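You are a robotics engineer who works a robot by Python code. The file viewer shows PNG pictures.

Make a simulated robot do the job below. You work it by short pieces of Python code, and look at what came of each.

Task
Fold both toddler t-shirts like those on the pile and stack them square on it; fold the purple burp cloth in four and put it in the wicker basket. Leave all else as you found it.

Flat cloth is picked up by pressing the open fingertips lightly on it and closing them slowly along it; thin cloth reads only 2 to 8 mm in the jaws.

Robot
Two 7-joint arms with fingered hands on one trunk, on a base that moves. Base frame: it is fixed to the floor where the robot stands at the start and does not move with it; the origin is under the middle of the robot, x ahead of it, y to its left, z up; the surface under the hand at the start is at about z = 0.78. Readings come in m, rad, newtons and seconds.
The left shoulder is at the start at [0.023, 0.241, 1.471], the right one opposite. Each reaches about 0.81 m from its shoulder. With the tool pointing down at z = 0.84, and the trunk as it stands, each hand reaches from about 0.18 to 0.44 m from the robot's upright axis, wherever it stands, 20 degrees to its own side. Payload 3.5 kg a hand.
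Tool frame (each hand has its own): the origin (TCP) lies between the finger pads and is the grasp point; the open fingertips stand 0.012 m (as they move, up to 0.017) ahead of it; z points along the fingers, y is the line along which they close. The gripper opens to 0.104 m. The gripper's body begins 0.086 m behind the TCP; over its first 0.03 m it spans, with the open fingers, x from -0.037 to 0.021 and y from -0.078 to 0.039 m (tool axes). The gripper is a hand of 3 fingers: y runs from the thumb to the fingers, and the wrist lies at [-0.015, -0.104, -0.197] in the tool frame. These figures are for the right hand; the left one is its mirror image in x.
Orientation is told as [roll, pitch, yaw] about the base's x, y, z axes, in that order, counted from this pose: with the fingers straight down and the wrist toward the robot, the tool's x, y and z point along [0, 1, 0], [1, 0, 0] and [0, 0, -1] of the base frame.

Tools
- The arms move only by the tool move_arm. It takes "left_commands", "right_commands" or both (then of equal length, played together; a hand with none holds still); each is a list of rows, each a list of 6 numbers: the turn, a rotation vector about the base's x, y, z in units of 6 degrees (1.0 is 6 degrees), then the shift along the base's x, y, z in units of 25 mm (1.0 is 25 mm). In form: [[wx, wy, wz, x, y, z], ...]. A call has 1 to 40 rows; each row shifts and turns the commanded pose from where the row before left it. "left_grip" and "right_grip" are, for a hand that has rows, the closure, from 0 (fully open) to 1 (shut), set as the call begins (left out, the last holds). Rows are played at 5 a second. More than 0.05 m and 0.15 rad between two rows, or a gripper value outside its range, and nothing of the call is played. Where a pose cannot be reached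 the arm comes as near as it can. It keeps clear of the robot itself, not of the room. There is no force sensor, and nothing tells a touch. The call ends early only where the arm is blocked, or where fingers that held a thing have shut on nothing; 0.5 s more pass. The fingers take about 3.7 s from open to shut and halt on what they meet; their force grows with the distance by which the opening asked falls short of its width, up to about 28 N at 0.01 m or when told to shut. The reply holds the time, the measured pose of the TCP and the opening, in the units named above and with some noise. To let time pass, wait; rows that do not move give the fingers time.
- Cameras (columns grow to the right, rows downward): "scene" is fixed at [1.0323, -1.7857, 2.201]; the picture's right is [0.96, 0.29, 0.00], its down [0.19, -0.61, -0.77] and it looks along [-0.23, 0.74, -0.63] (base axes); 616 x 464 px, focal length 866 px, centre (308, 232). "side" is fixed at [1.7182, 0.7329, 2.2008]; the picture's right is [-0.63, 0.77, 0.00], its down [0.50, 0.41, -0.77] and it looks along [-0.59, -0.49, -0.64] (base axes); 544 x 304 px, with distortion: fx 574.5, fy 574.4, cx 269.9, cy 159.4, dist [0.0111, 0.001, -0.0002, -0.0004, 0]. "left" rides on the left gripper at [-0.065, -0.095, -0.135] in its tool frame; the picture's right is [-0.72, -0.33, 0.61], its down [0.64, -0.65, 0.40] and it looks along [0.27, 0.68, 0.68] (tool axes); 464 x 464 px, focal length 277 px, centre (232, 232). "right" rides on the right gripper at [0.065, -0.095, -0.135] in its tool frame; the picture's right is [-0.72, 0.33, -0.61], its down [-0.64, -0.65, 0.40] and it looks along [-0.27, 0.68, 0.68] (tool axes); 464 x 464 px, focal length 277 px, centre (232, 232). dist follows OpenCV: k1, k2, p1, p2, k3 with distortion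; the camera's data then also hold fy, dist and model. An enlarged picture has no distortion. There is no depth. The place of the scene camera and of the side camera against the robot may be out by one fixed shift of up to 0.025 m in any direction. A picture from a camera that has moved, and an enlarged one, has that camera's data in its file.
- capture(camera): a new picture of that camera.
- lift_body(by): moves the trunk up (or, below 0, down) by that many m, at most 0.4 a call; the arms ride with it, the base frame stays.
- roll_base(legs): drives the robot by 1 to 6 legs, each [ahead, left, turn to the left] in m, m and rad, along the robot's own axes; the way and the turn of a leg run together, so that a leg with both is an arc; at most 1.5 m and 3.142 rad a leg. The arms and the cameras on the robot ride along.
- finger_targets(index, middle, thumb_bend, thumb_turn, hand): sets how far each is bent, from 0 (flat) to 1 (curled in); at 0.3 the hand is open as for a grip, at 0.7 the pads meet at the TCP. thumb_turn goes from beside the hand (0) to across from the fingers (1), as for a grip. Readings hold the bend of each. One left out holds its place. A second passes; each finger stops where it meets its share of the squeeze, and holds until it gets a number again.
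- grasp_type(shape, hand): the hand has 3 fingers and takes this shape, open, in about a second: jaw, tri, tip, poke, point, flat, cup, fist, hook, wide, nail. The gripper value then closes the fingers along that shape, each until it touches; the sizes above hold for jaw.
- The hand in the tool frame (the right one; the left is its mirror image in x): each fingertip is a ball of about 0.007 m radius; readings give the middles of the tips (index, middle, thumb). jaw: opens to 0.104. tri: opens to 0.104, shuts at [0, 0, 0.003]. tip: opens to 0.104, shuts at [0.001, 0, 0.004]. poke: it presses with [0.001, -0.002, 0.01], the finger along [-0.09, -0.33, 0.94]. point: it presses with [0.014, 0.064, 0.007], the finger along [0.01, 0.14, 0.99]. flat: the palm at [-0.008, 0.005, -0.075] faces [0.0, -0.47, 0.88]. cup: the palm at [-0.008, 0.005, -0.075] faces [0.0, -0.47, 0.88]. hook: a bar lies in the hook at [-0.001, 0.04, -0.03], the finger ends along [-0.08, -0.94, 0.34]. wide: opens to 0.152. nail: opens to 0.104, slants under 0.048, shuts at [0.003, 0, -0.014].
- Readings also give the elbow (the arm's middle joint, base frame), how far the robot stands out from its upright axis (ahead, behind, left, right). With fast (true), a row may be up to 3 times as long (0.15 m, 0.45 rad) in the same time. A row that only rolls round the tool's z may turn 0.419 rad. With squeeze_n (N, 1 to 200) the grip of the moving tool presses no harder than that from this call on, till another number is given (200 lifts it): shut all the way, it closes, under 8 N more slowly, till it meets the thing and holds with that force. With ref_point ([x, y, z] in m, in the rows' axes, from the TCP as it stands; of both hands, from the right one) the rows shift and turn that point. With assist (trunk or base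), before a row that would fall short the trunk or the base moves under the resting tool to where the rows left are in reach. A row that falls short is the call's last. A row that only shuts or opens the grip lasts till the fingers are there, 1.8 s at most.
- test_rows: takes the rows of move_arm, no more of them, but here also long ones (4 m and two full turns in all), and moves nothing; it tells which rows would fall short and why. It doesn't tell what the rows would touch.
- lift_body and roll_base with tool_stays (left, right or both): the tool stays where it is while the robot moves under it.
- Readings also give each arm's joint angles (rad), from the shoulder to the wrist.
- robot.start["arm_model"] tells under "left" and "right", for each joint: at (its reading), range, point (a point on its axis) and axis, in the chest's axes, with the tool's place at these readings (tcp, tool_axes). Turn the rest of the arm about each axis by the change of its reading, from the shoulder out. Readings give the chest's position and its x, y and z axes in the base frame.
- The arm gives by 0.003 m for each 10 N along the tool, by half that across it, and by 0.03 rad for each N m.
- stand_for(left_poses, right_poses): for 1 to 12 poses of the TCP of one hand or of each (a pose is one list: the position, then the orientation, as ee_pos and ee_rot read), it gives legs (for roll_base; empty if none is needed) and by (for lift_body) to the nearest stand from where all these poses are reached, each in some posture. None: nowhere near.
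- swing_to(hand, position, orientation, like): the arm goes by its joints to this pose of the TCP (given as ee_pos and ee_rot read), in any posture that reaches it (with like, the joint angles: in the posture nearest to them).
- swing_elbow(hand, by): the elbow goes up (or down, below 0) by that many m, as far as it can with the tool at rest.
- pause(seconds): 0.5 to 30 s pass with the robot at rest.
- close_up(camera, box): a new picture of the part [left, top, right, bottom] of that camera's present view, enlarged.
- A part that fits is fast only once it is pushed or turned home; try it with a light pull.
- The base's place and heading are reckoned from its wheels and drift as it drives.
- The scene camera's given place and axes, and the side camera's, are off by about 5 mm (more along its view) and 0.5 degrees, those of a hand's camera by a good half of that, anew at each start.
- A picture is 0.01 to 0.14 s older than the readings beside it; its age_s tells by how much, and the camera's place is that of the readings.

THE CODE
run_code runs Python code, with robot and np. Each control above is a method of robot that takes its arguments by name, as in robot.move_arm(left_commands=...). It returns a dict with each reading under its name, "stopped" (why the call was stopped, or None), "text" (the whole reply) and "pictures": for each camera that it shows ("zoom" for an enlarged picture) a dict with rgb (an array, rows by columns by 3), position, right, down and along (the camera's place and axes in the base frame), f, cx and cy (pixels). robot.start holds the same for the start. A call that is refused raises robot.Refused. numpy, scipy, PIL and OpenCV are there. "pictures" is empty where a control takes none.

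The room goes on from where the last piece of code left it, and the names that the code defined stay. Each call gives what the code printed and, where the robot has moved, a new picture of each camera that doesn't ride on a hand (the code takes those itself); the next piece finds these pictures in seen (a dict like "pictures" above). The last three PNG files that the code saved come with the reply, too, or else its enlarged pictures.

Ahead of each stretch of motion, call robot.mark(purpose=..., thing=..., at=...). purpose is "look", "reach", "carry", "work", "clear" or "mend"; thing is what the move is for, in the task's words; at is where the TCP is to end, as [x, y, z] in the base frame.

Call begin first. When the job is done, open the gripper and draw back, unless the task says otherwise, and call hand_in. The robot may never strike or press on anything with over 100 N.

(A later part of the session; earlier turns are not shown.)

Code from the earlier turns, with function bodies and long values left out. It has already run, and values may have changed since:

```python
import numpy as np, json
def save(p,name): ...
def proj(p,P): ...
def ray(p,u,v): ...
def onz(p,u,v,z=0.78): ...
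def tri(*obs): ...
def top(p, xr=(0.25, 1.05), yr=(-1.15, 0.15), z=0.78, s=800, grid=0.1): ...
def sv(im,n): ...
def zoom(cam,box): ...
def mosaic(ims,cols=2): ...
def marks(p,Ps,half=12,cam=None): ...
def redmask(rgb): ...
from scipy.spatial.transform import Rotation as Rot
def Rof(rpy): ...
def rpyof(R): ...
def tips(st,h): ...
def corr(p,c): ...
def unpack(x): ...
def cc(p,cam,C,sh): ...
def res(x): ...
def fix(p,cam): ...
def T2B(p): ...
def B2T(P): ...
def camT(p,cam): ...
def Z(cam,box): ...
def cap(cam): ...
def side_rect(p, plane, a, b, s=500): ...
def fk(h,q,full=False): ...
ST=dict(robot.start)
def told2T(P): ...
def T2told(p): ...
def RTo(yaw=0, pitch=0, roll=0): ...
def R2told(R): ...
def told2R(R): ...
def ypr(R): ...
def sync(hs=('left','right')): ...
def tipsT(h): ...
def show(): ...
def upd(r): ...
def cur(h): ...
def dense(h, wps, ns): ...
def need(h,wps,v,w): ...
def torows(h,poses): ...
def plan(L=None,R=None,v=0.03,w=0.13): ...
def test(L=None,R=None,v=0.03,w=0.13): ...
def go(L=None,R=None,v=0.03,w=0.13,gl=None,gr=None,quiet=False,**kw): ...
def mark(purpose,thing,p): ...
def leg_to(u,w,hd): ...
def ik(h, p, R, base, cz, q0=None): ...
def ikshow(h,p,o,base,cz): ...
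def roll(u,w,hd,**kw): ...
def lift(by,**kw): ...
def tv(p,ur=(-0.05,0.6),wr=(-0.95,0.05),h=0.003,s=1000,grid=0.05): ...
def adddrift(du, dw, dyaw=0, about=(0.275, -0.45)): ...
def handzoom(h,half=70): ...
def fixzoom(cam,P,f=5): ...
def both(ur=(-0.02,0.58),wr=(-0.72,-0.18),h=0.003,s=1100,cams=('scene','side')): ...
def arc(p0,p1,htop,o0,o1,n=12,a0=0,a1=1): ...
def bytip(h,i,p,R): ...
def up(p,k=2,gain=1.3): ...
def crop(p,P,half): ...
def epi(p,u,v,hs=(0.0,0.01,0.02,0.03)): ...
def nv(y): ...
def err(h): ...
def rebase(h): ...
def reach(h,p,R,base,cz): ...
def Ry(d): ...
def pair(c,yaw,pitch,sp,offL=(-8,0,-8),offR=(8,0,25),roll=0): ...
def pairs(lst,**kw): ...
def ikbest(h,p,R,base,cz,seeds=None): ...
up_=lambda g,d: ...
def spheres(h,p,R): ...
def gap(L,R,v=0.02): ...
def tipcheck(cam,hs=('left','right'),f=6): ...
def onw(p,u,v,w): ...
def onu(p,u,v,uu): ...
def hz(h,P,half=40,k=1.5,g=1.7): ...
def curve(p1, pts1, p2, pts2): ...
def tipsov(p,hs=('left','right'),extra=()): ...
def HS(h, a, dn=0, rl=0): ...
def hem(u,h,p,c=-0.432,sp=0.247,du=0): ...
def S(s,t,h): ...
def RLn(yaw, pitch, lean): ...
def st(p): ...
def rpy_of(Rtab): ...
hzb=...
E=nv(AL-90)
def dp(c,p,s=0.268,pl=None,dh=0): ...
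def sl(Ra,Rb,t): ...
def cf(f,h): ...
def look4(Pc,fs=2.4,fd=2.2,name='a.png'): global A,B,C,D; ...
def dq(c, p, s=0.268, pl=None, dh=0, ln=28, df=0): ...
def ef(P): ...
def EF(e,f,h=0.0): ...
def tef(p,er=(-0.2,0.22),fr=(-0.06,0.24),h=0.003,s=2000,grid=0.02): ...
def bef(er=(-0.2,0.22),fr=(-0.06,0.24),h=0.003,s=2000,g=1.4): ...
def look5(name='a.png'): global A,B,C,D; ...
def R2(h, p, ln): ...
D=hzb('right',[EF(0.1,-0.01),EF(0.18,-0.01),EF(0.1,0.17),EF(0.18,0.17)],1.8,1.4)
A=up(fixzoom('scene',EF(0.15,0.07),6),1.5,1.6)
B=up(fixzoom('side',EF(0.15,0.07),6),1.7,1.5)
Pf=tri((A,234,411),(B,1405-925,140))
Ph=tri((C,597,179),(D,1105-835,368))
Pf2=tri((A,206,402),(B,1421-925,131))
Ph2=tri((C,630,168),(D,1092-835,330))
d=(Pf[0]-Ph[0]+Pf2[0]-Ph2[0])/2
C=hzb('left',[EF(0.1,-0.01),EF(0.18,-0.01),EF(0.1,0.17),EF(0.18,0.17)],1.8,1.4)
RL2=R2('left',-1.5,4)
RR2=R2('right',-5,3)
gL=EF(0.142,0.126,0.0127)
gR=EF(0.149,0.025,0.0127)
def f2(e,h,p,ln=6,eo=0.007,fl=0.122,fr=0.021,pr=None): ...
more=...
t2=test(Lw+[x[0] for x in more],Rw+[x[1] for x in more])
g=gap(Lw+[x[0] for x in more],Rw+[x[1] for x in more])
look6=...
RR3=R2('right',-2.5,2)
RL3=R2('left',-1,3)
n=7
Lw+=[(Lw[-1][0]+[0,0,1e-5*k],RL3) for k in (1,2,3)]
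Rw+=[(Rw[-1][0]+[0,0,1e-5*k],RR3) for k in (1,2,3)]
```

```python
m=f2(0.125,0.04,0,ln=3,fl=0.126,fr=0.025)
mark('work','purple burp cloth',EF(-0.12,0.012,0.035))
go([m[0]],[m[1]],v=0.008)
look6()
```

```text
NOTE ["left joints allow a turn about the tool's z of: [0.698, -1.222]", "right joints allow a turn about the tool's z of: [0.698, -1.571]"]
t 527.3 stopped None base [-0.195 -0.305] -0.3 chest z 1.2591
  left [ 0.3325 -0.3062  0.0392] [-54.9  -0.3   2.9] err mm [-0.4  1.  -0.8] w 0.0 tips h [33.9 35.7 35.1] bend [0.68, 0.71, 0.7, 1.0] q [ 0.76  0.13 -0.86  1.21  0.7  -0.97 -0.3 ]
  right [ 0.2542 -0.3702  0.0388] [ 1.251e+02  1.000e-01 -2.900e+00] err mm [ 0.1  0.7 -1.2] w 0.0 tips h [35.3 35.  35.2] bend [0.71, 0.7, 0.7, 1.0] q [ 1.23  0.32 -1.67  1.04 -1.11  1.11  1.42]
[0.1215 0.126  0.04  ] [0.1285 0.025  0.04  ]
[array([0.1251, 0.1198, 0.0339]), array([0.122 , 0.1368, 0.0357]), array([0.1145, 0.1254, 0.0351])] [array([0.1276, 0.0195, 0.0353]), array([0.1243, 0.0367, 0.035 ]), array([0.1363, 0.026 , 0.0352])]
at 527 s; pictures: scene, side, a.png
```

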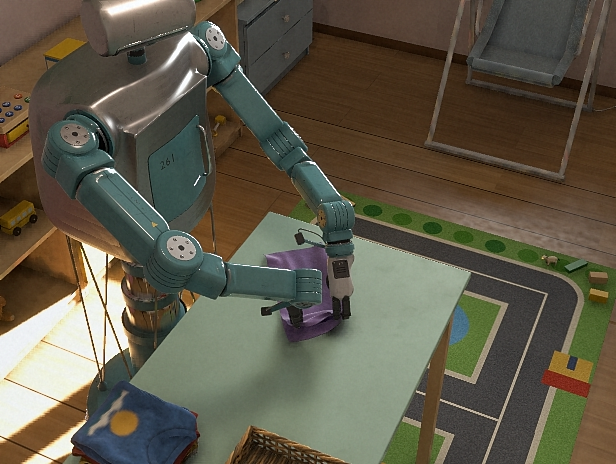

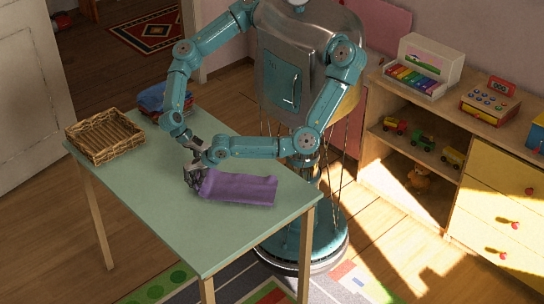

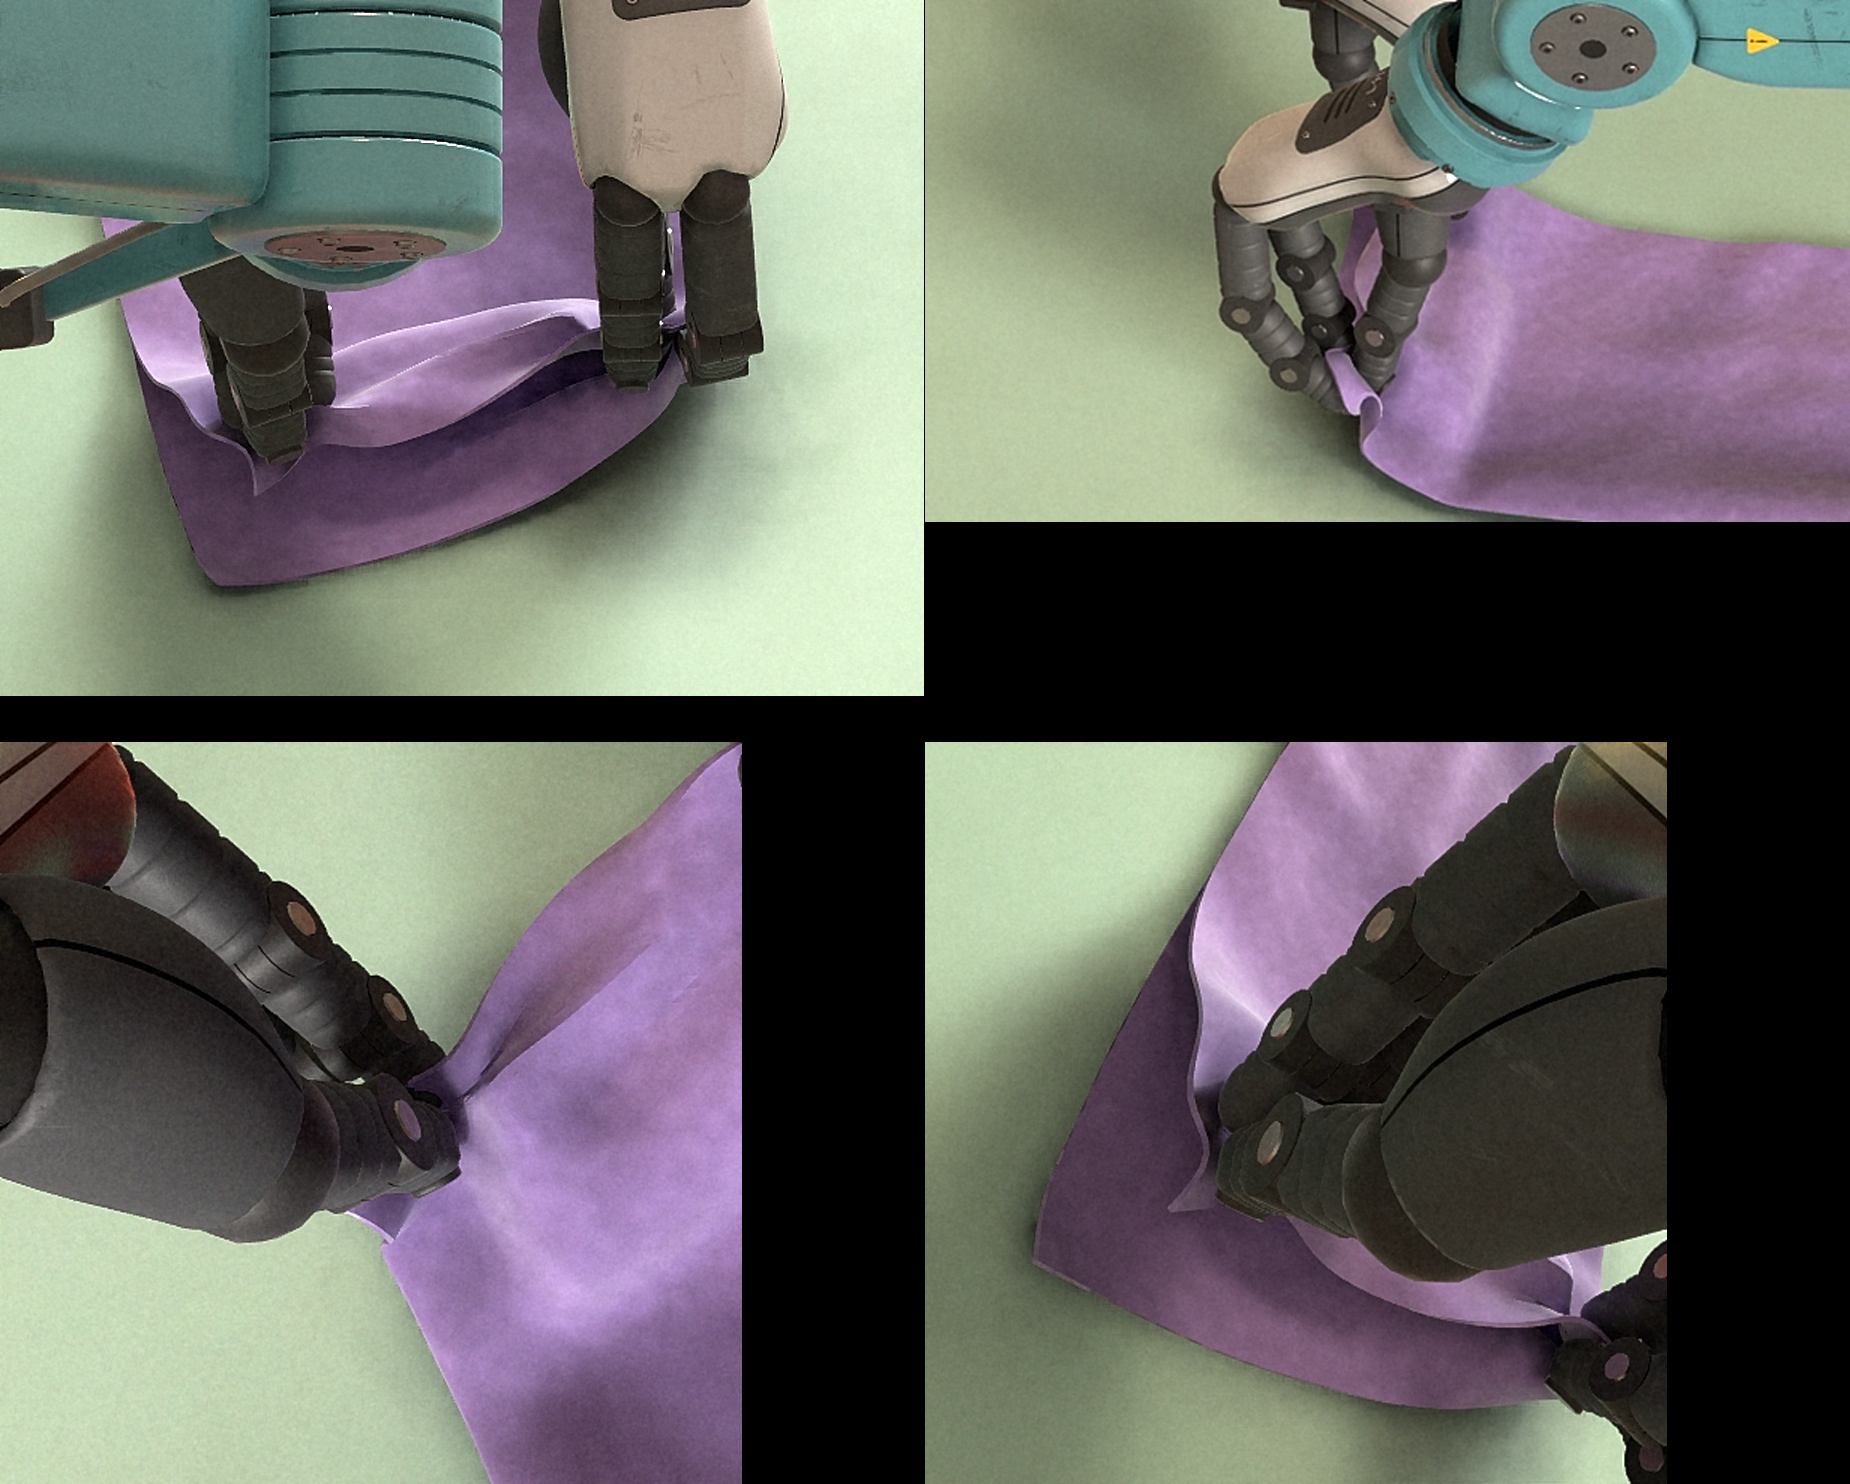

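```python
RLc=cur('left')[1]; RRc=cur('right')[1]; pL=cur('left')[0]
Rsc=RTo(100,18,0); Rsc=Rot.from_rotvec(nv(100-180)*np.radians(8)).as_matrix()@Rsc
print(Rsc[:,2],reach('right',EF(0.14,0.05,0.02),Rsc,(-0.195,-0.305,0),1.259))
r1=EF(0.142,0.025,0.021)
Rw=[(r1,RRc),(EF(0.15,0.025,0.035),RRc),(EF(0.168,0.03,0.04),Rsc)]
Lw=[(pL,RLc),(EF(0.118,0.126,0.05),RLc),(EF(0.113,0.124,0.062),R2('left',2,0))]
t2=test(Lw,Rw); g=gap(Lw,Rw)
if 'every row' in t2['text'] and g>0.008:
    mark('mend','purple burp cloth',Rw[-1][0])
    go(None,Rw[:1],v=0.008,quiet=True)
    go(None,[(r1+E*0.001*k,RRc) for k in range(1,7)],gr=0.66,quiet=True)
    go(Lw[1:],Rw[1:],v=0.01)
    look6()
```

```text
[ 0.07669038  0.32730666 -0.9418009 ] 0.5664365878670876
TEST 6 every row is in reach
left fingertips at the last pose, as now bent (base frame): [[0.68, -0.403, 0.836], [0.695, -0.392, 0.837], [0.681, -0.39, 0.836]]
right fingertips at the last pose, as now bent (base frame): [[0.62, -0.486, 0.814], [0.636, -0.481, 0.816], [0.627, -0.494, 0.811]]
min gap 0.042 at row 0 of 7 [5, 5]
NOTE ["right joints allow a turn about the tool's z of: [0.873, -0.524]"]
NOTE ["right joints allow a turn about the tool's z of: [0.873, -0.524]"]
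NOTE ["left joints allow a turn about the tool's z of: [0.873, -1.396]", "right joints allow a turn about the tool's z of: [3.84, -4.189]"]
t 531.8 stopped None base [-0.195 -0.305] -0.3 chest z 1.2591
  left [ 0.3267 -0.3008  0.0611] [-54.9   2.   -0.2] err mm [ 0.3  0.7 -0.9] w 0.0 tips h [55.6 57.1 56.7] bend [0.69, 0.71, 0.7, 1.0] q [ 0.75  0.18 -0.82  1.31  0.77 -1.01 -0.3 ]
  right [ 0.2815 -0.3994  0.0388] [102.4  17.9  -8.2] err mm [ 0.5  1.  -1.2] w 0.0309 tips h [41.1 43.8 28.1] bend [0.56, 0.56, 0.57, 1.0] q [ 1.03  0.52 -1.42  1.04 -0.86  0.94  1.29]
[0.113 0.124 0.062] [0.168 0.03  0.04 ]
[array([0.1169, 0.1175, 0.0556]), array([0.1143, 0.1349, 0.0571]), array([0.1055, 0.1238, 0.0567])] [array([0.1419, 0.0365, 0.0411]), array([0.15  , 0.0515, 0.0438]), array([0.1891, 0.0223, 0.0281])]
at 535 s; pictures: scene, side, a.png
```

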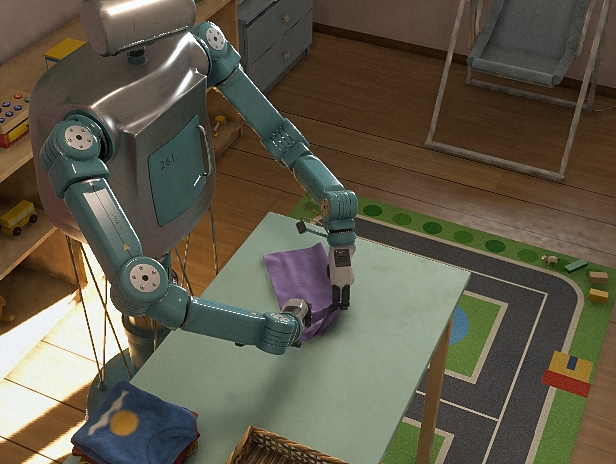

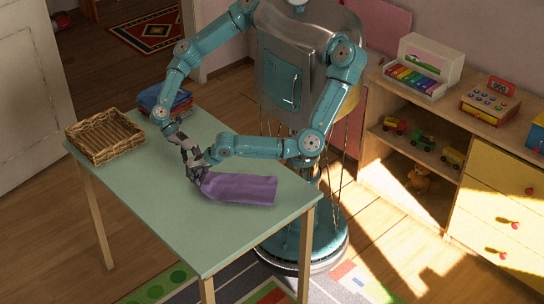

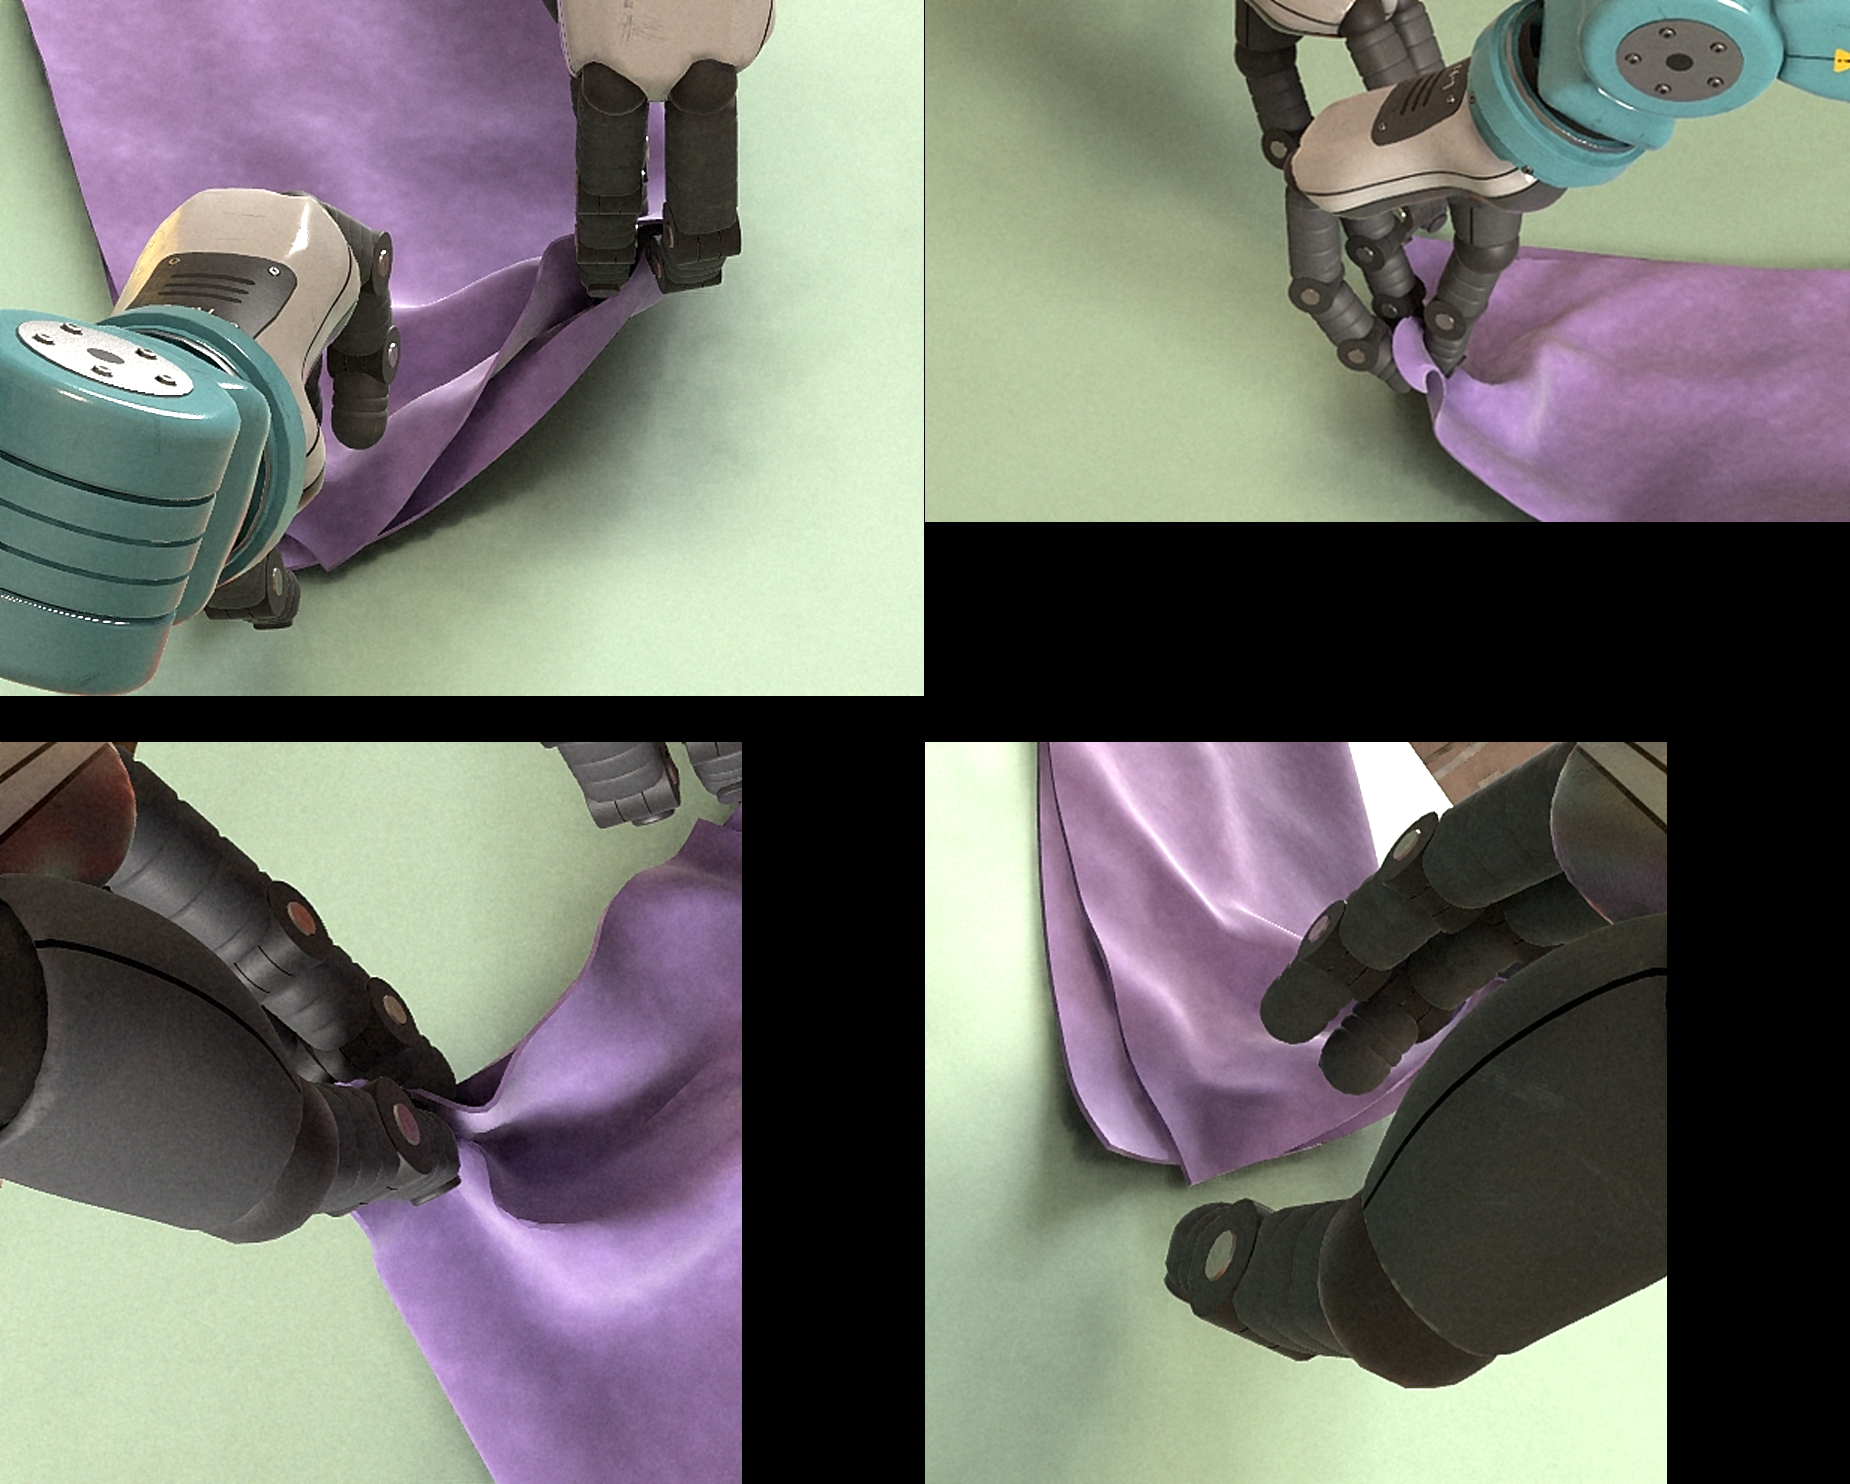

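```python
def te(*o):
    X,r=tri(*o); return ef(X),round(r[0],4)
print('top corner',te((A,329,571),(D,1190-925,1185-742)),te((C,697,820-742),(D,1190-925,1185-742)))
print('low corner',[ef(onz(D,1112-925,1148-742,hh)) for hh in (0.004,0.007,0.01)])
Pq=EF(0.14,0.06,0.015)
C2=hzb('left',[EF(0.09,0.0,0),EF(0.18,0.0,0),EF(0.11,0.09,0.04),EF(0.18,0.08,0)],1.8,1.6); D2=hz('right',Pq,80,1.8,1.7)
print('lower edge (scene)'); 
for x,y in ((300,569),(380,537),(420,512),(470,475),(520,435),(570,385),(620,330)):
    print((x,y),[ef(onz(A,x,y,hh))[:2] for hh in (0.003,0.01,0.02,0.03)])
print('top edge'); 
for x,y in ((380,535),(420,478),(460,425),(500,355),(535,280)):
    print((x,y),[ef(onz(A,x,y,hh))[:2] for hh in (0.01,0.02,0.03,0.04,0.05)])
sv(mosaic([C2,D2]),'a.png')
```

```text
top corner (array([0.1639, 0.0392, 0.0044]), np.float64(0.0002)) (array([0.164 , 0.0413, 0.0036]), np.float64(0.0013))
low corner [array([0.162 , 0.0187, 0.004 ]), array([0.1641, 0.016 , 0.007 ]), array([0.1663, 0.0133, 0.01  ])]
lower edge (scene)
(300, 569) [array([0.1605, 0.0325]), array([0.167 , 0.0313]), array([0.1763, 0.0297]), array([0.1856, 0.0281])]
(380, 537) [array([0.153 , 0.0541]), array([0.1596, 0.0528]), array([0.169 , 0.0511]), array([0.1783, 0.0493])]
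(420, 512) [array([0.1463, 0.0655]), array([0.1528, 0.0642]), array([0.1623, 0.0624]), array([0.1717, 0.0605])]
(470, 475) [array([0.1357, 0.0803]), array([0.1424, 0.079 ]), array([0.1519, 0.077 ]), array([0.1613, 0.0751])]
(520, 435) [array([0.124 , 0.0955]), array([0.1307, 0.0941]), array([0.1403, 0.092 ]), array([0.1499, 0.0899])]
(570, 385) [array([0.1087, 0.1115]), array([0.1155, 0.11  ]), array([0.1252, 0.1078]), array([0.1349, 0.1056])]
(620, 330) [array([0.0914, 0.1282]), array([0.0983, 0.1265]), array([0.1081, 0.1243]), array([0.1179, 0.122 ])]
top edge
(380, 535) [array([0.1589, 0.053 ]), array([0.1683, 0.0512]), array([0.1777, 0.0494]), array([0.187 , 0.0476]), array([0.1964, 0.0459])]
(420, 478) [array([0.1413, 0.0664]), array([0.1508, 0.0645]), array([0.1603, 0.0626]), array([0.1698, 0.0608]), array([0.1793, 0.0589])]
(460, 425) [array([0.1247, 0.0797]), array([0.1343, 0.0778]), array([0.1439, 0.0758]), array([0.1536, 0.0738]), array([0.1632, 0.0719])]
(500, 355) [array([0.1019, 0.0944]), array([0.1117, 0.0924]), array([0.1215, 0.0903]), array([0.1313, 0.0882]), array([0.141 , 0.0862])]
(535, 280) [array([0.0767, 0.1085]), array([0.0866, 0.1064]), array([0.0966, 0.1042]), array([0.1065, 0.102 ]), array([0.1165, 0.0999])]
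at 540 s; pictures: a.png
```

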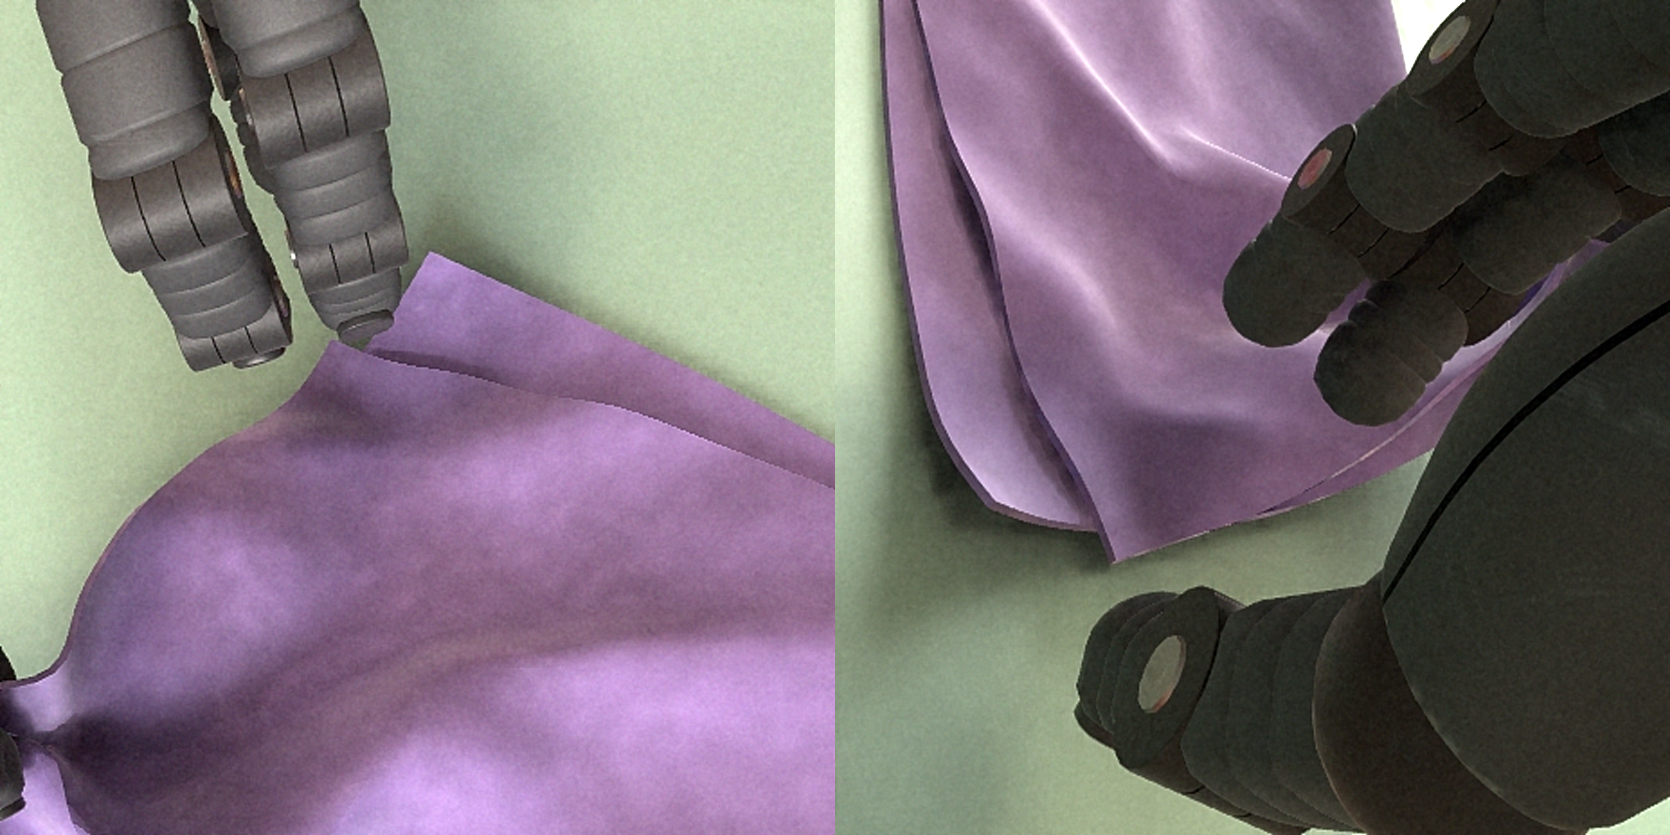

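```python
poly=[(290,570),(335,556),(380,537),(420,512),(470,475),(520,435),(570,385),(620,330)]
X=curve(D2,[(x-835,y) for x,y in [(1090,528),(1265,515),(1330,495),(1380,474),(1428,453)]],A,poly); print([ef(x) for x in X])
poly2=[(329,571),(380,535),(420,478),(460,425),(500,355),(535,280),(560,240)]
X=curve(C2,[(300,390),(250,428),(180,470),(120,530),(80,600),(62,660)],A,poly2); print([ef(x) for x in X])
def RR(yaw,pitch,lean):
    return Rot.from_rotvec(nv(yaw-180)*np.radians(lean)).as_matrix()@RTo(yaw,pitch,0)
for yaw,pi,le in ((120,15,25),(112,15,20),(110,18,25),(105,18,20),(115,10,20)):
    P=bytip('right','thumb',EF(0.14,0.06,0.0105),RR(yaw,pi,le))
    print(yaw,pi,le,[round(reach('right',*P,(-0.195,-0.305,0),cz),3) for cz in (1.259,1.22)],ef(P[0]))
```

```text
(255, 528) [ 0.2807 -0.3903  0.0036] 0.0 19 280
(430, 515) [ 0.3009 -0.3657  0.0095] 0.0 125 280
(495, 495) [ 0.3077 -0.3544  0.0134] 0.0 159 280
(545, 474) [ 0.3131 -0.3438  0.0166] 0.0 189 280
(593, 453) [ 0.3179 -0.3342  0.0208] 0.0 216 280
[array([0.1596, 0.0356, 0.0036]), array([0.151 , 0.0662, 0.0095]), array([0.1457, 0.0783, 0.0134]), array([0.1401, 0.0888, 0.0166]), array([0.1349, 0.0983, 0.0208])]
(300, 390) [ 0.2906 -0.3834  0.0063] 0.0001 23 240
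(250, 428) [ 0.2968 -0.3719  0.0145] 0.0 61 240
(180, 470) [ 0.3035 -0.3574  0.0279] 0.0 110 240
(120, 530) [ 0.3076 -0.3408  0.0398] 0.0 153 240
(80, 600) [ 0.3088 -0.325   0.0481] 0.0 187 240
(62, 660) [ 0.309  -0.314   0.0512] 0.0 213 240
[array([0.1596, 0.0476, 0.0063]), array([0.1537, 0.0593, 0.0145]), array([0.1458, 0.0731, 0.0279]), array([0.1345, 0.086 , 0.0398]), array([0.1222, 0.096 , 0.0481]), array([0.1133, 0.1025, 0.0512])]
120 15 25 [np.float64(0.569), np.float64(0.549)] [0.116  0.0583 0.0192]
112 15 20 [np.float64(0.561), np.float64(0.541)] [0.1162 0.0624 0.0195]
110 18 25 [np.float64(0.556), np.float64(0.535)] [0.1164 0.0618 0.0203]
105 18 20 [np.float64(0.554), np.float64(0.534)] [0.117  0.0647 0.0206]
115 10 20 [np.float64(0.555), np.float64(0.536)] [0.1155 0.062  0.0175]
at 540 s; pictures: none, as the robot has not moved
```

```python
Rsc=RR(116,18,28)
print(ST['right_fingertips'])
def thumbpose(p,R,op):
    # TCP for the thumb tip at p with opening op
    return (np.array(p)-R@np.array([0,-(op/2+0.0075),0.003]),R)
w1=thumbpose(EF(0.172,0.068,0.03),Rsc,0.036); w2=thumbpose(EF(0.166,0.072,0.0112),Rsc,0.036); w3=thumbpose(EF(0.128,0.074,0.0105),Rsc,0.016)
Lw=[(EF(0.108,0.124,0.078),R2('left',3,0))]*2
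print(reach('right',*w2,(-0.195,-0.305,0),1.259),ef(w2[0]),ef(w3[0]))
t2=test(Lw+Lw[:1],[w1,w2,w3]); g=gap(Lw+Lw[:1],[w1,w2,w3])
if 'every row' in t2['text'] and g>0.008:
    mark('mend','purple burp cloth',w3[0])
    go(Lw,[w1,w2],v=[0.012,0.007])
    look6()
```

```text
[[0.0055, 0.0252, 0.005], [-0.0117, 0.0244, 0.0043], [0.0002, -0.0254, 0.003]]
0.5837270679217235 [0.1422 0.0707 0.0207] [0.1138 0.0726 0.0172]
TEST 6 every row is in reach
left fingertips at the last pose, as now bent (base frame): [[0.677, -0.397, 0.853], [0.692, -0.389, 0.853], [0.677, -0.384, 0.852]]
right fingertips at the last pose, as now bent (base frame): [[0.624, -0.397, 0.795], [0.638, -0.393, 0.804], [0.651, -0.44, 0.786]]
min gap 0.033 at row 3 of 8 [7, 7]
NOTE ["left joints allow a turn about the tool's z of: [1.047, -1.396]", "right joints allow a turn about the tool's z of: [5.236, -3.491]"]
t 545.0 stopped None base [-0.195 -0.305] -0.3 chest z 1.2591
  left [ 0.3243 -0.296   0.0779] [-55.    3.   -0.2] err mm [ 0.8  1.4 -0.1] w 0.0 tips h [74.4 73.7 73.8] bend [0.7, 0.71, 0.7, 1.0] q [ 0.74  0.22 -0.81  1.38  0.78 -1.04 -0.27]
  right [ 0.2997 -0.3554  0.02  ] [124.9  15.8 -29.2] err mm [ 0.3  0.6 -0.7] w 0.0372 tips h [21.2 28.5 10.8] bend [0.57, 0.56, 0.54, 1.0] q [ 0.98  0.32 -1.32  0.76 -0.87  1.08  0.74]
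[0.108 0.124 0.078] [0.1422 0.0707 0.0207]
[array([0.1115, 0.1183, 0.0744]), array([0.1106, 0.136 , 0.0737]), array([0.0999, 0.1246, 0.0738])] [array([0.1156, 0.0675, 0.0212]), array([0.119 , 0.0836, 0.0285]), array([0.1672, 0.0725, 0.0108])]
at 545 s; pictures: scene, side, a.png
```

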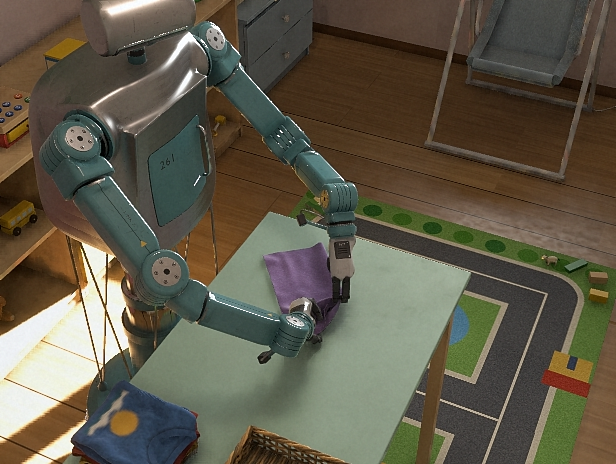

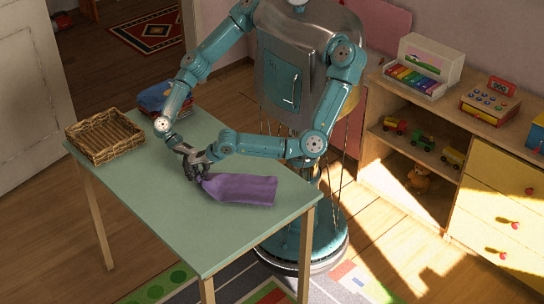

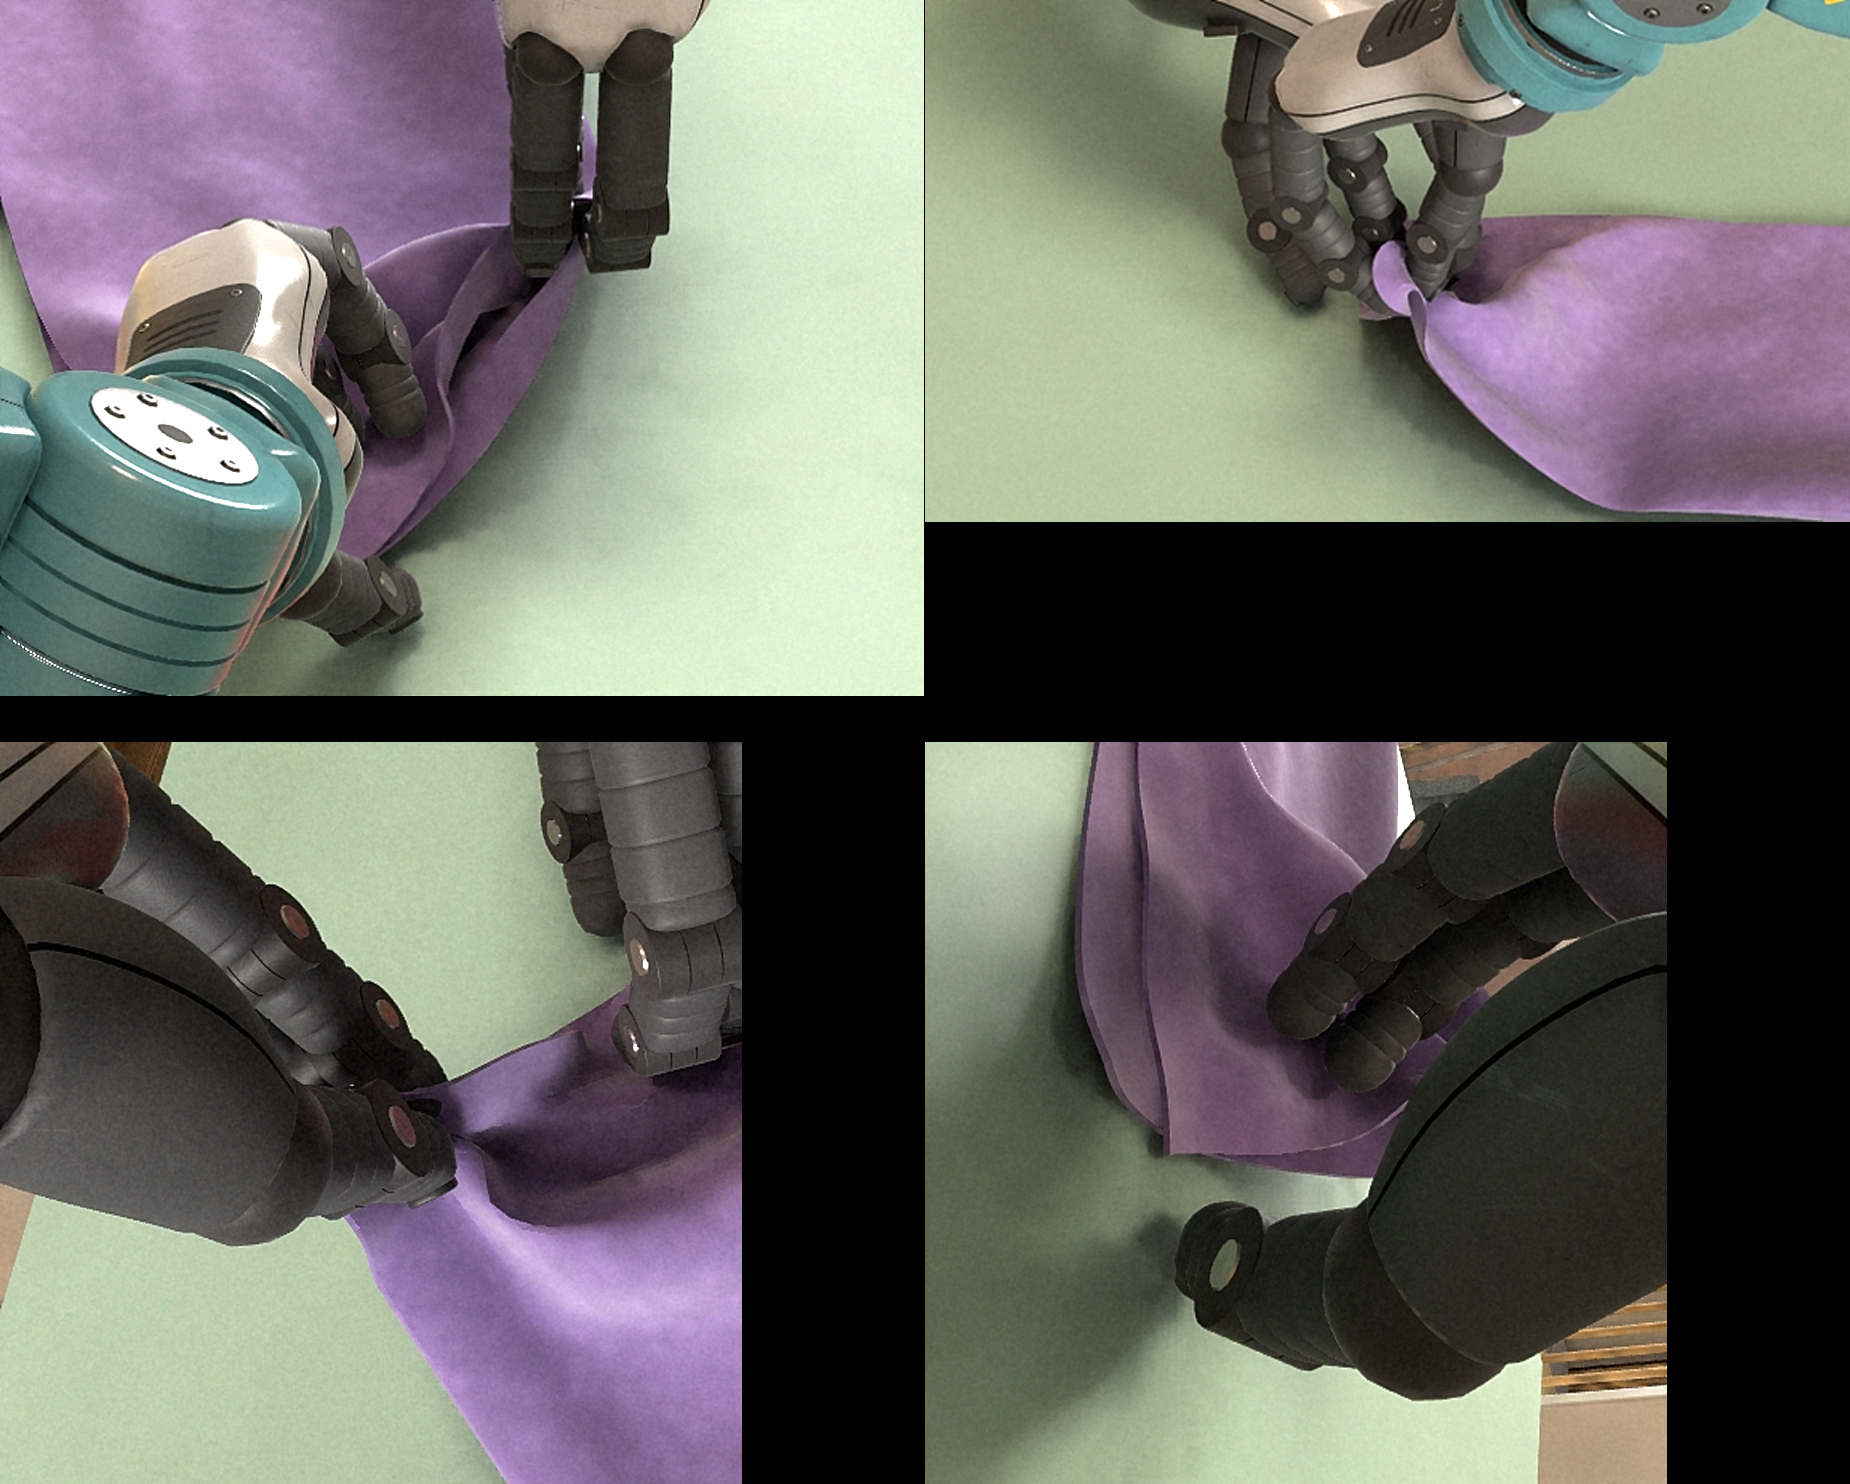

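```python
poly=[(330,580),(370,562),(400,543),(440,497),(480,448),(520,395),(555,330),(580,275)]
X=curve(D,[(x-925,y-742) for x,y in [(1205,1156),(1260,1167),(1310,1173),(1370,1177)]],A,poly); print([ef(x) for x in X])
X=curve(C,[(x,y-742) for x,y in [(628,988),(590,1012),(555,1032)]],A,poly); print([ef(x) for x in X])
print('top corner',[ef(onz(D,1166-925,1155-742,hh)) for hh in (0.003,0.005,0.008)])
print('low corner',[ef(onz(D,1115-925,1100-742,hh)) for hh in (0.003,0.005,0.008)])
D2=hz('right',EF(0.14,0.05,0.01),70,1.8,2.0); sv(D2['rgb'],'a.png')
```

```text
(280, 414) [ 0.3028 -0.3601  0.0031] 0.0 46 280
(335, 425) [ 0.3094 -0.3494  0.0085] 0.0 96 280
(385, 431) [ 0.3138 -0.3433  0.0158] 0.0 123 280
(445, 435) [ 0.319  -0.3347  0.0248] 0.0 156 280
[array([0.1475, 0.0711, 0.0031]), array([0.1425, 0.0826, 0.0085]), array([0.1401, 0.0897, 0.0158]), array([0.136 , 0.0989, 0.0248])]
(628, 246) [ 0.308  -0.3532  0.0068] 0.0 85 280
(590, 270) [ 0.3135 -0.3438  0.0152] 0.0 121 280
(555, 290) [ 0.3181 -0.3357  0.0231] 0.0 151 280
[array([0.1448, 0.0793, 0.0068]), array([0.1403, 0.0892, 0.0152]), array([0.1364, 0.0975, 0.0231])]
top corner [array([0.1562, 0.0591, 0.003 ]), array([0.1588, 0.0562, 0.005 ]), array([0.1626, 0.0517, 0.008 ])]
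low corner [array([0.1586, 0.0421, 0.003 ]), array([0.1611, 0.0396, 0.005 ]), array([0.1649, 0.0359, 0.008 ])]
at 545 s; pictures: a.png
```

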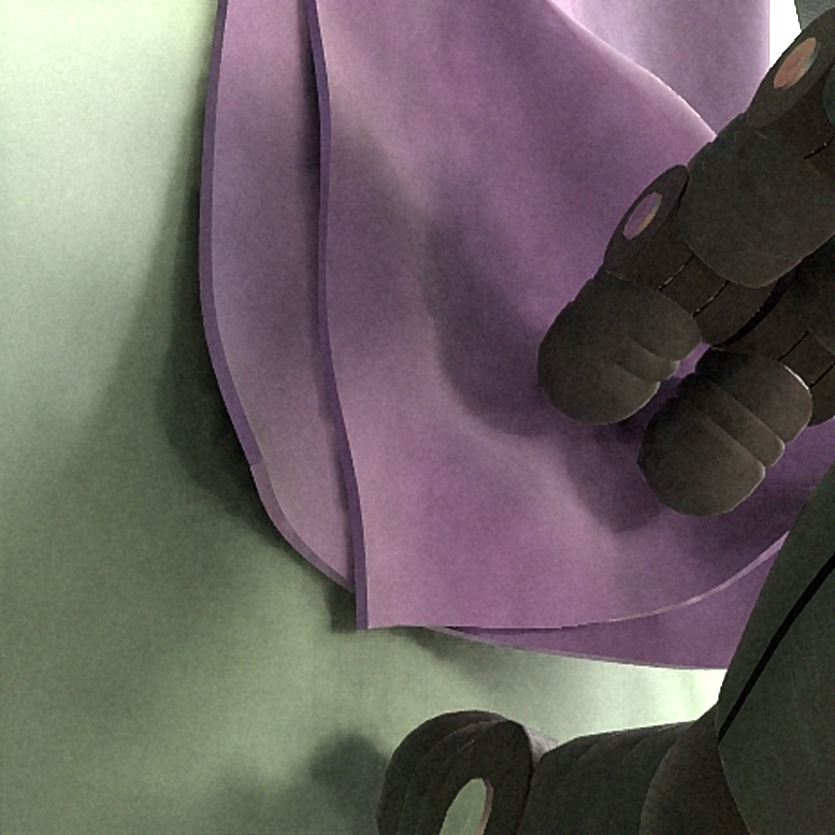

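```python
mark('mend','purple burp cloth',EF(0.09,0.085,0.022))
lift(-0.06,tool_stays='both')
Rs2=RR(124,14,30)
op=0.054
w1=thumbpose(EF(0.160,0.090,0.0115),Rs2,op); w2=thumbpose(EF(0.148,0.095,0.0110),Rs2,op); w3=thumbpose(EF(0.118,0.092,0.0110),Rs2,op)
for w in (w1,w2,w3): print(ef(w[0]),round(reach('right',*w,(-0.195,-0.305,0),1.199),3),[ef(w[0]+w[1]@np.array(t)) for t in ([0.006,op/2+0.007,0.004],[-0.011,op/2+0.007,0.004])])
t2=test(None,[w1,w2,w3]); g=gap(None,[w1,w2,w3])
```

```text
t 546.7 stopped None base [-0.195 -0.305] -0.3 chest z 1.1999
  left [ 0.324  -0.2955  0.0783] [-54.9   3.1  -0.2] err mm [0.5 1.8 0.3] w 0.0 tips h [74.8 74.1 74.2] bend [0.7, 0.71, 0.7, 1.0] q [ 0.81  0.26 -0.78  1.6   0.77 -1.21 -0.14]
  right [ 0.2997 -0.3555  0.0204] [124.9  15.7 -29.3] err mm [ 0.3  0.5 -0.3] w 0.0358 tips h [21.6 28.9 10. ] bend [0.57, 0.56, 0.56, 1.0] q [ 1.08  0.51 -1.36  1.18 -0.91  0.96  0.98]
[0.1272 0.0849 0.0212] 0.562 [array([0.0931, 0.0782, 0.022 ]), array([0.0933, 0.0929, 0.0305])]
[0.1152 0.0899 0.0207] 0.561 [array([0.0811, 0.0832, 0.0215]), array([0.0813, 0.0979, 0.03  ])]
[0.0852 0.0869 0.0207] 0.547 [array([0.0511, 0.0802, 0.0215]), array([0.0513, 0.0949, 0.03  ])]
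TEST 4 every row is in reach
right fingertips at the last pose, as now bent (base frame): [[0.622, -0.367, 0.798], [0.635, -0.361, 0.806], [0.653, -0.406, 0.791]]
min gap 0.026 at row 3 of 5 [6, 4]
at 547 s; pictures: scene, side
```

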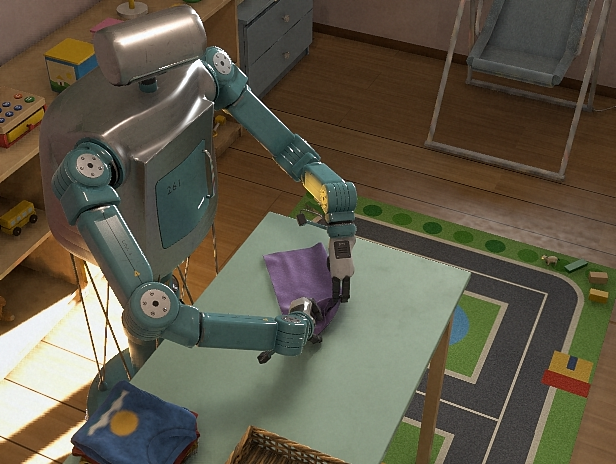

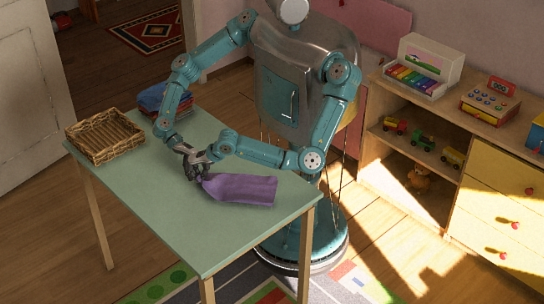

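```python
Rs2=RR(124,20,30)
w1=thumbpose(EF(0.162,0.086,0.0118),Rs2,op); w2=thumbpose(EF(0.149,0.094,0.0112),Rs2,op); w3=thumbpose(EF(0.120,0.092,0.0112),Rs2,op)
t2=test(None,[w1,w2,w3]); g=gap(None,[w1,w2,w3])
if 'every row' in t2['text'] and g>0.008:
    go(None,[w1,w2],v=[0.005,0.006],gr=1-op/0.104)
    look6()
```

```text
TEST 4 every row is in reach
right fingertips at the last pose, as now bent (base frame): [[0.621, -0.372, 0.803], [0.634, -0.366, 0.812], [0.654, -0.409, 0.792]]
min gap 0.027 at row 4 of 5 [6, 4]
NOTE ["right joints allow a turn about the tool's z of: [4.887, -3.491]"]
t 548.4 stopped None base [-0.195 -0.305] -0.1 chest z 1.1998
  left [ 0.3239 -0.2957  0.0774] [-55.    3.   -0.2] err mm [ 0.3  1.6 -0.6] w 0.0 tips h [73.9 73.2 73.3] bend [0.7, 0.71, 0.7, 1.0] q [ 0.81  0.26 -0.78  1.59  0.77 -1.21 -0.15]
  right [ 0.3004 -0.3263  0.0238] [134.1  16.7 -31.4] err mm [ 1.5 -0.1 -0.1] w 0.0557 tips h [27.8 35.  10.6] bend [0.5, 0.5, 0.47, 1.0] q [ 1.11  0.37 -1.35  0.98 -0.88  1.12  0.84]
[0.108 0.124 0.078] [0.1175 0.0872 0.0239]
[array([0.111 , 0.1181, 0.0739]), array([0.1102, 0.1358, 0.0732]), array([0.0995, 0.1244, 0.0733])] [array([0.0852, 0.0808, 0.0278]), array([0.0857, 0.0943, 0.035 ]), array([0.1529, 0.0962, 0.0106])]
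at 548 s; pictures: scene, side, a.png
```

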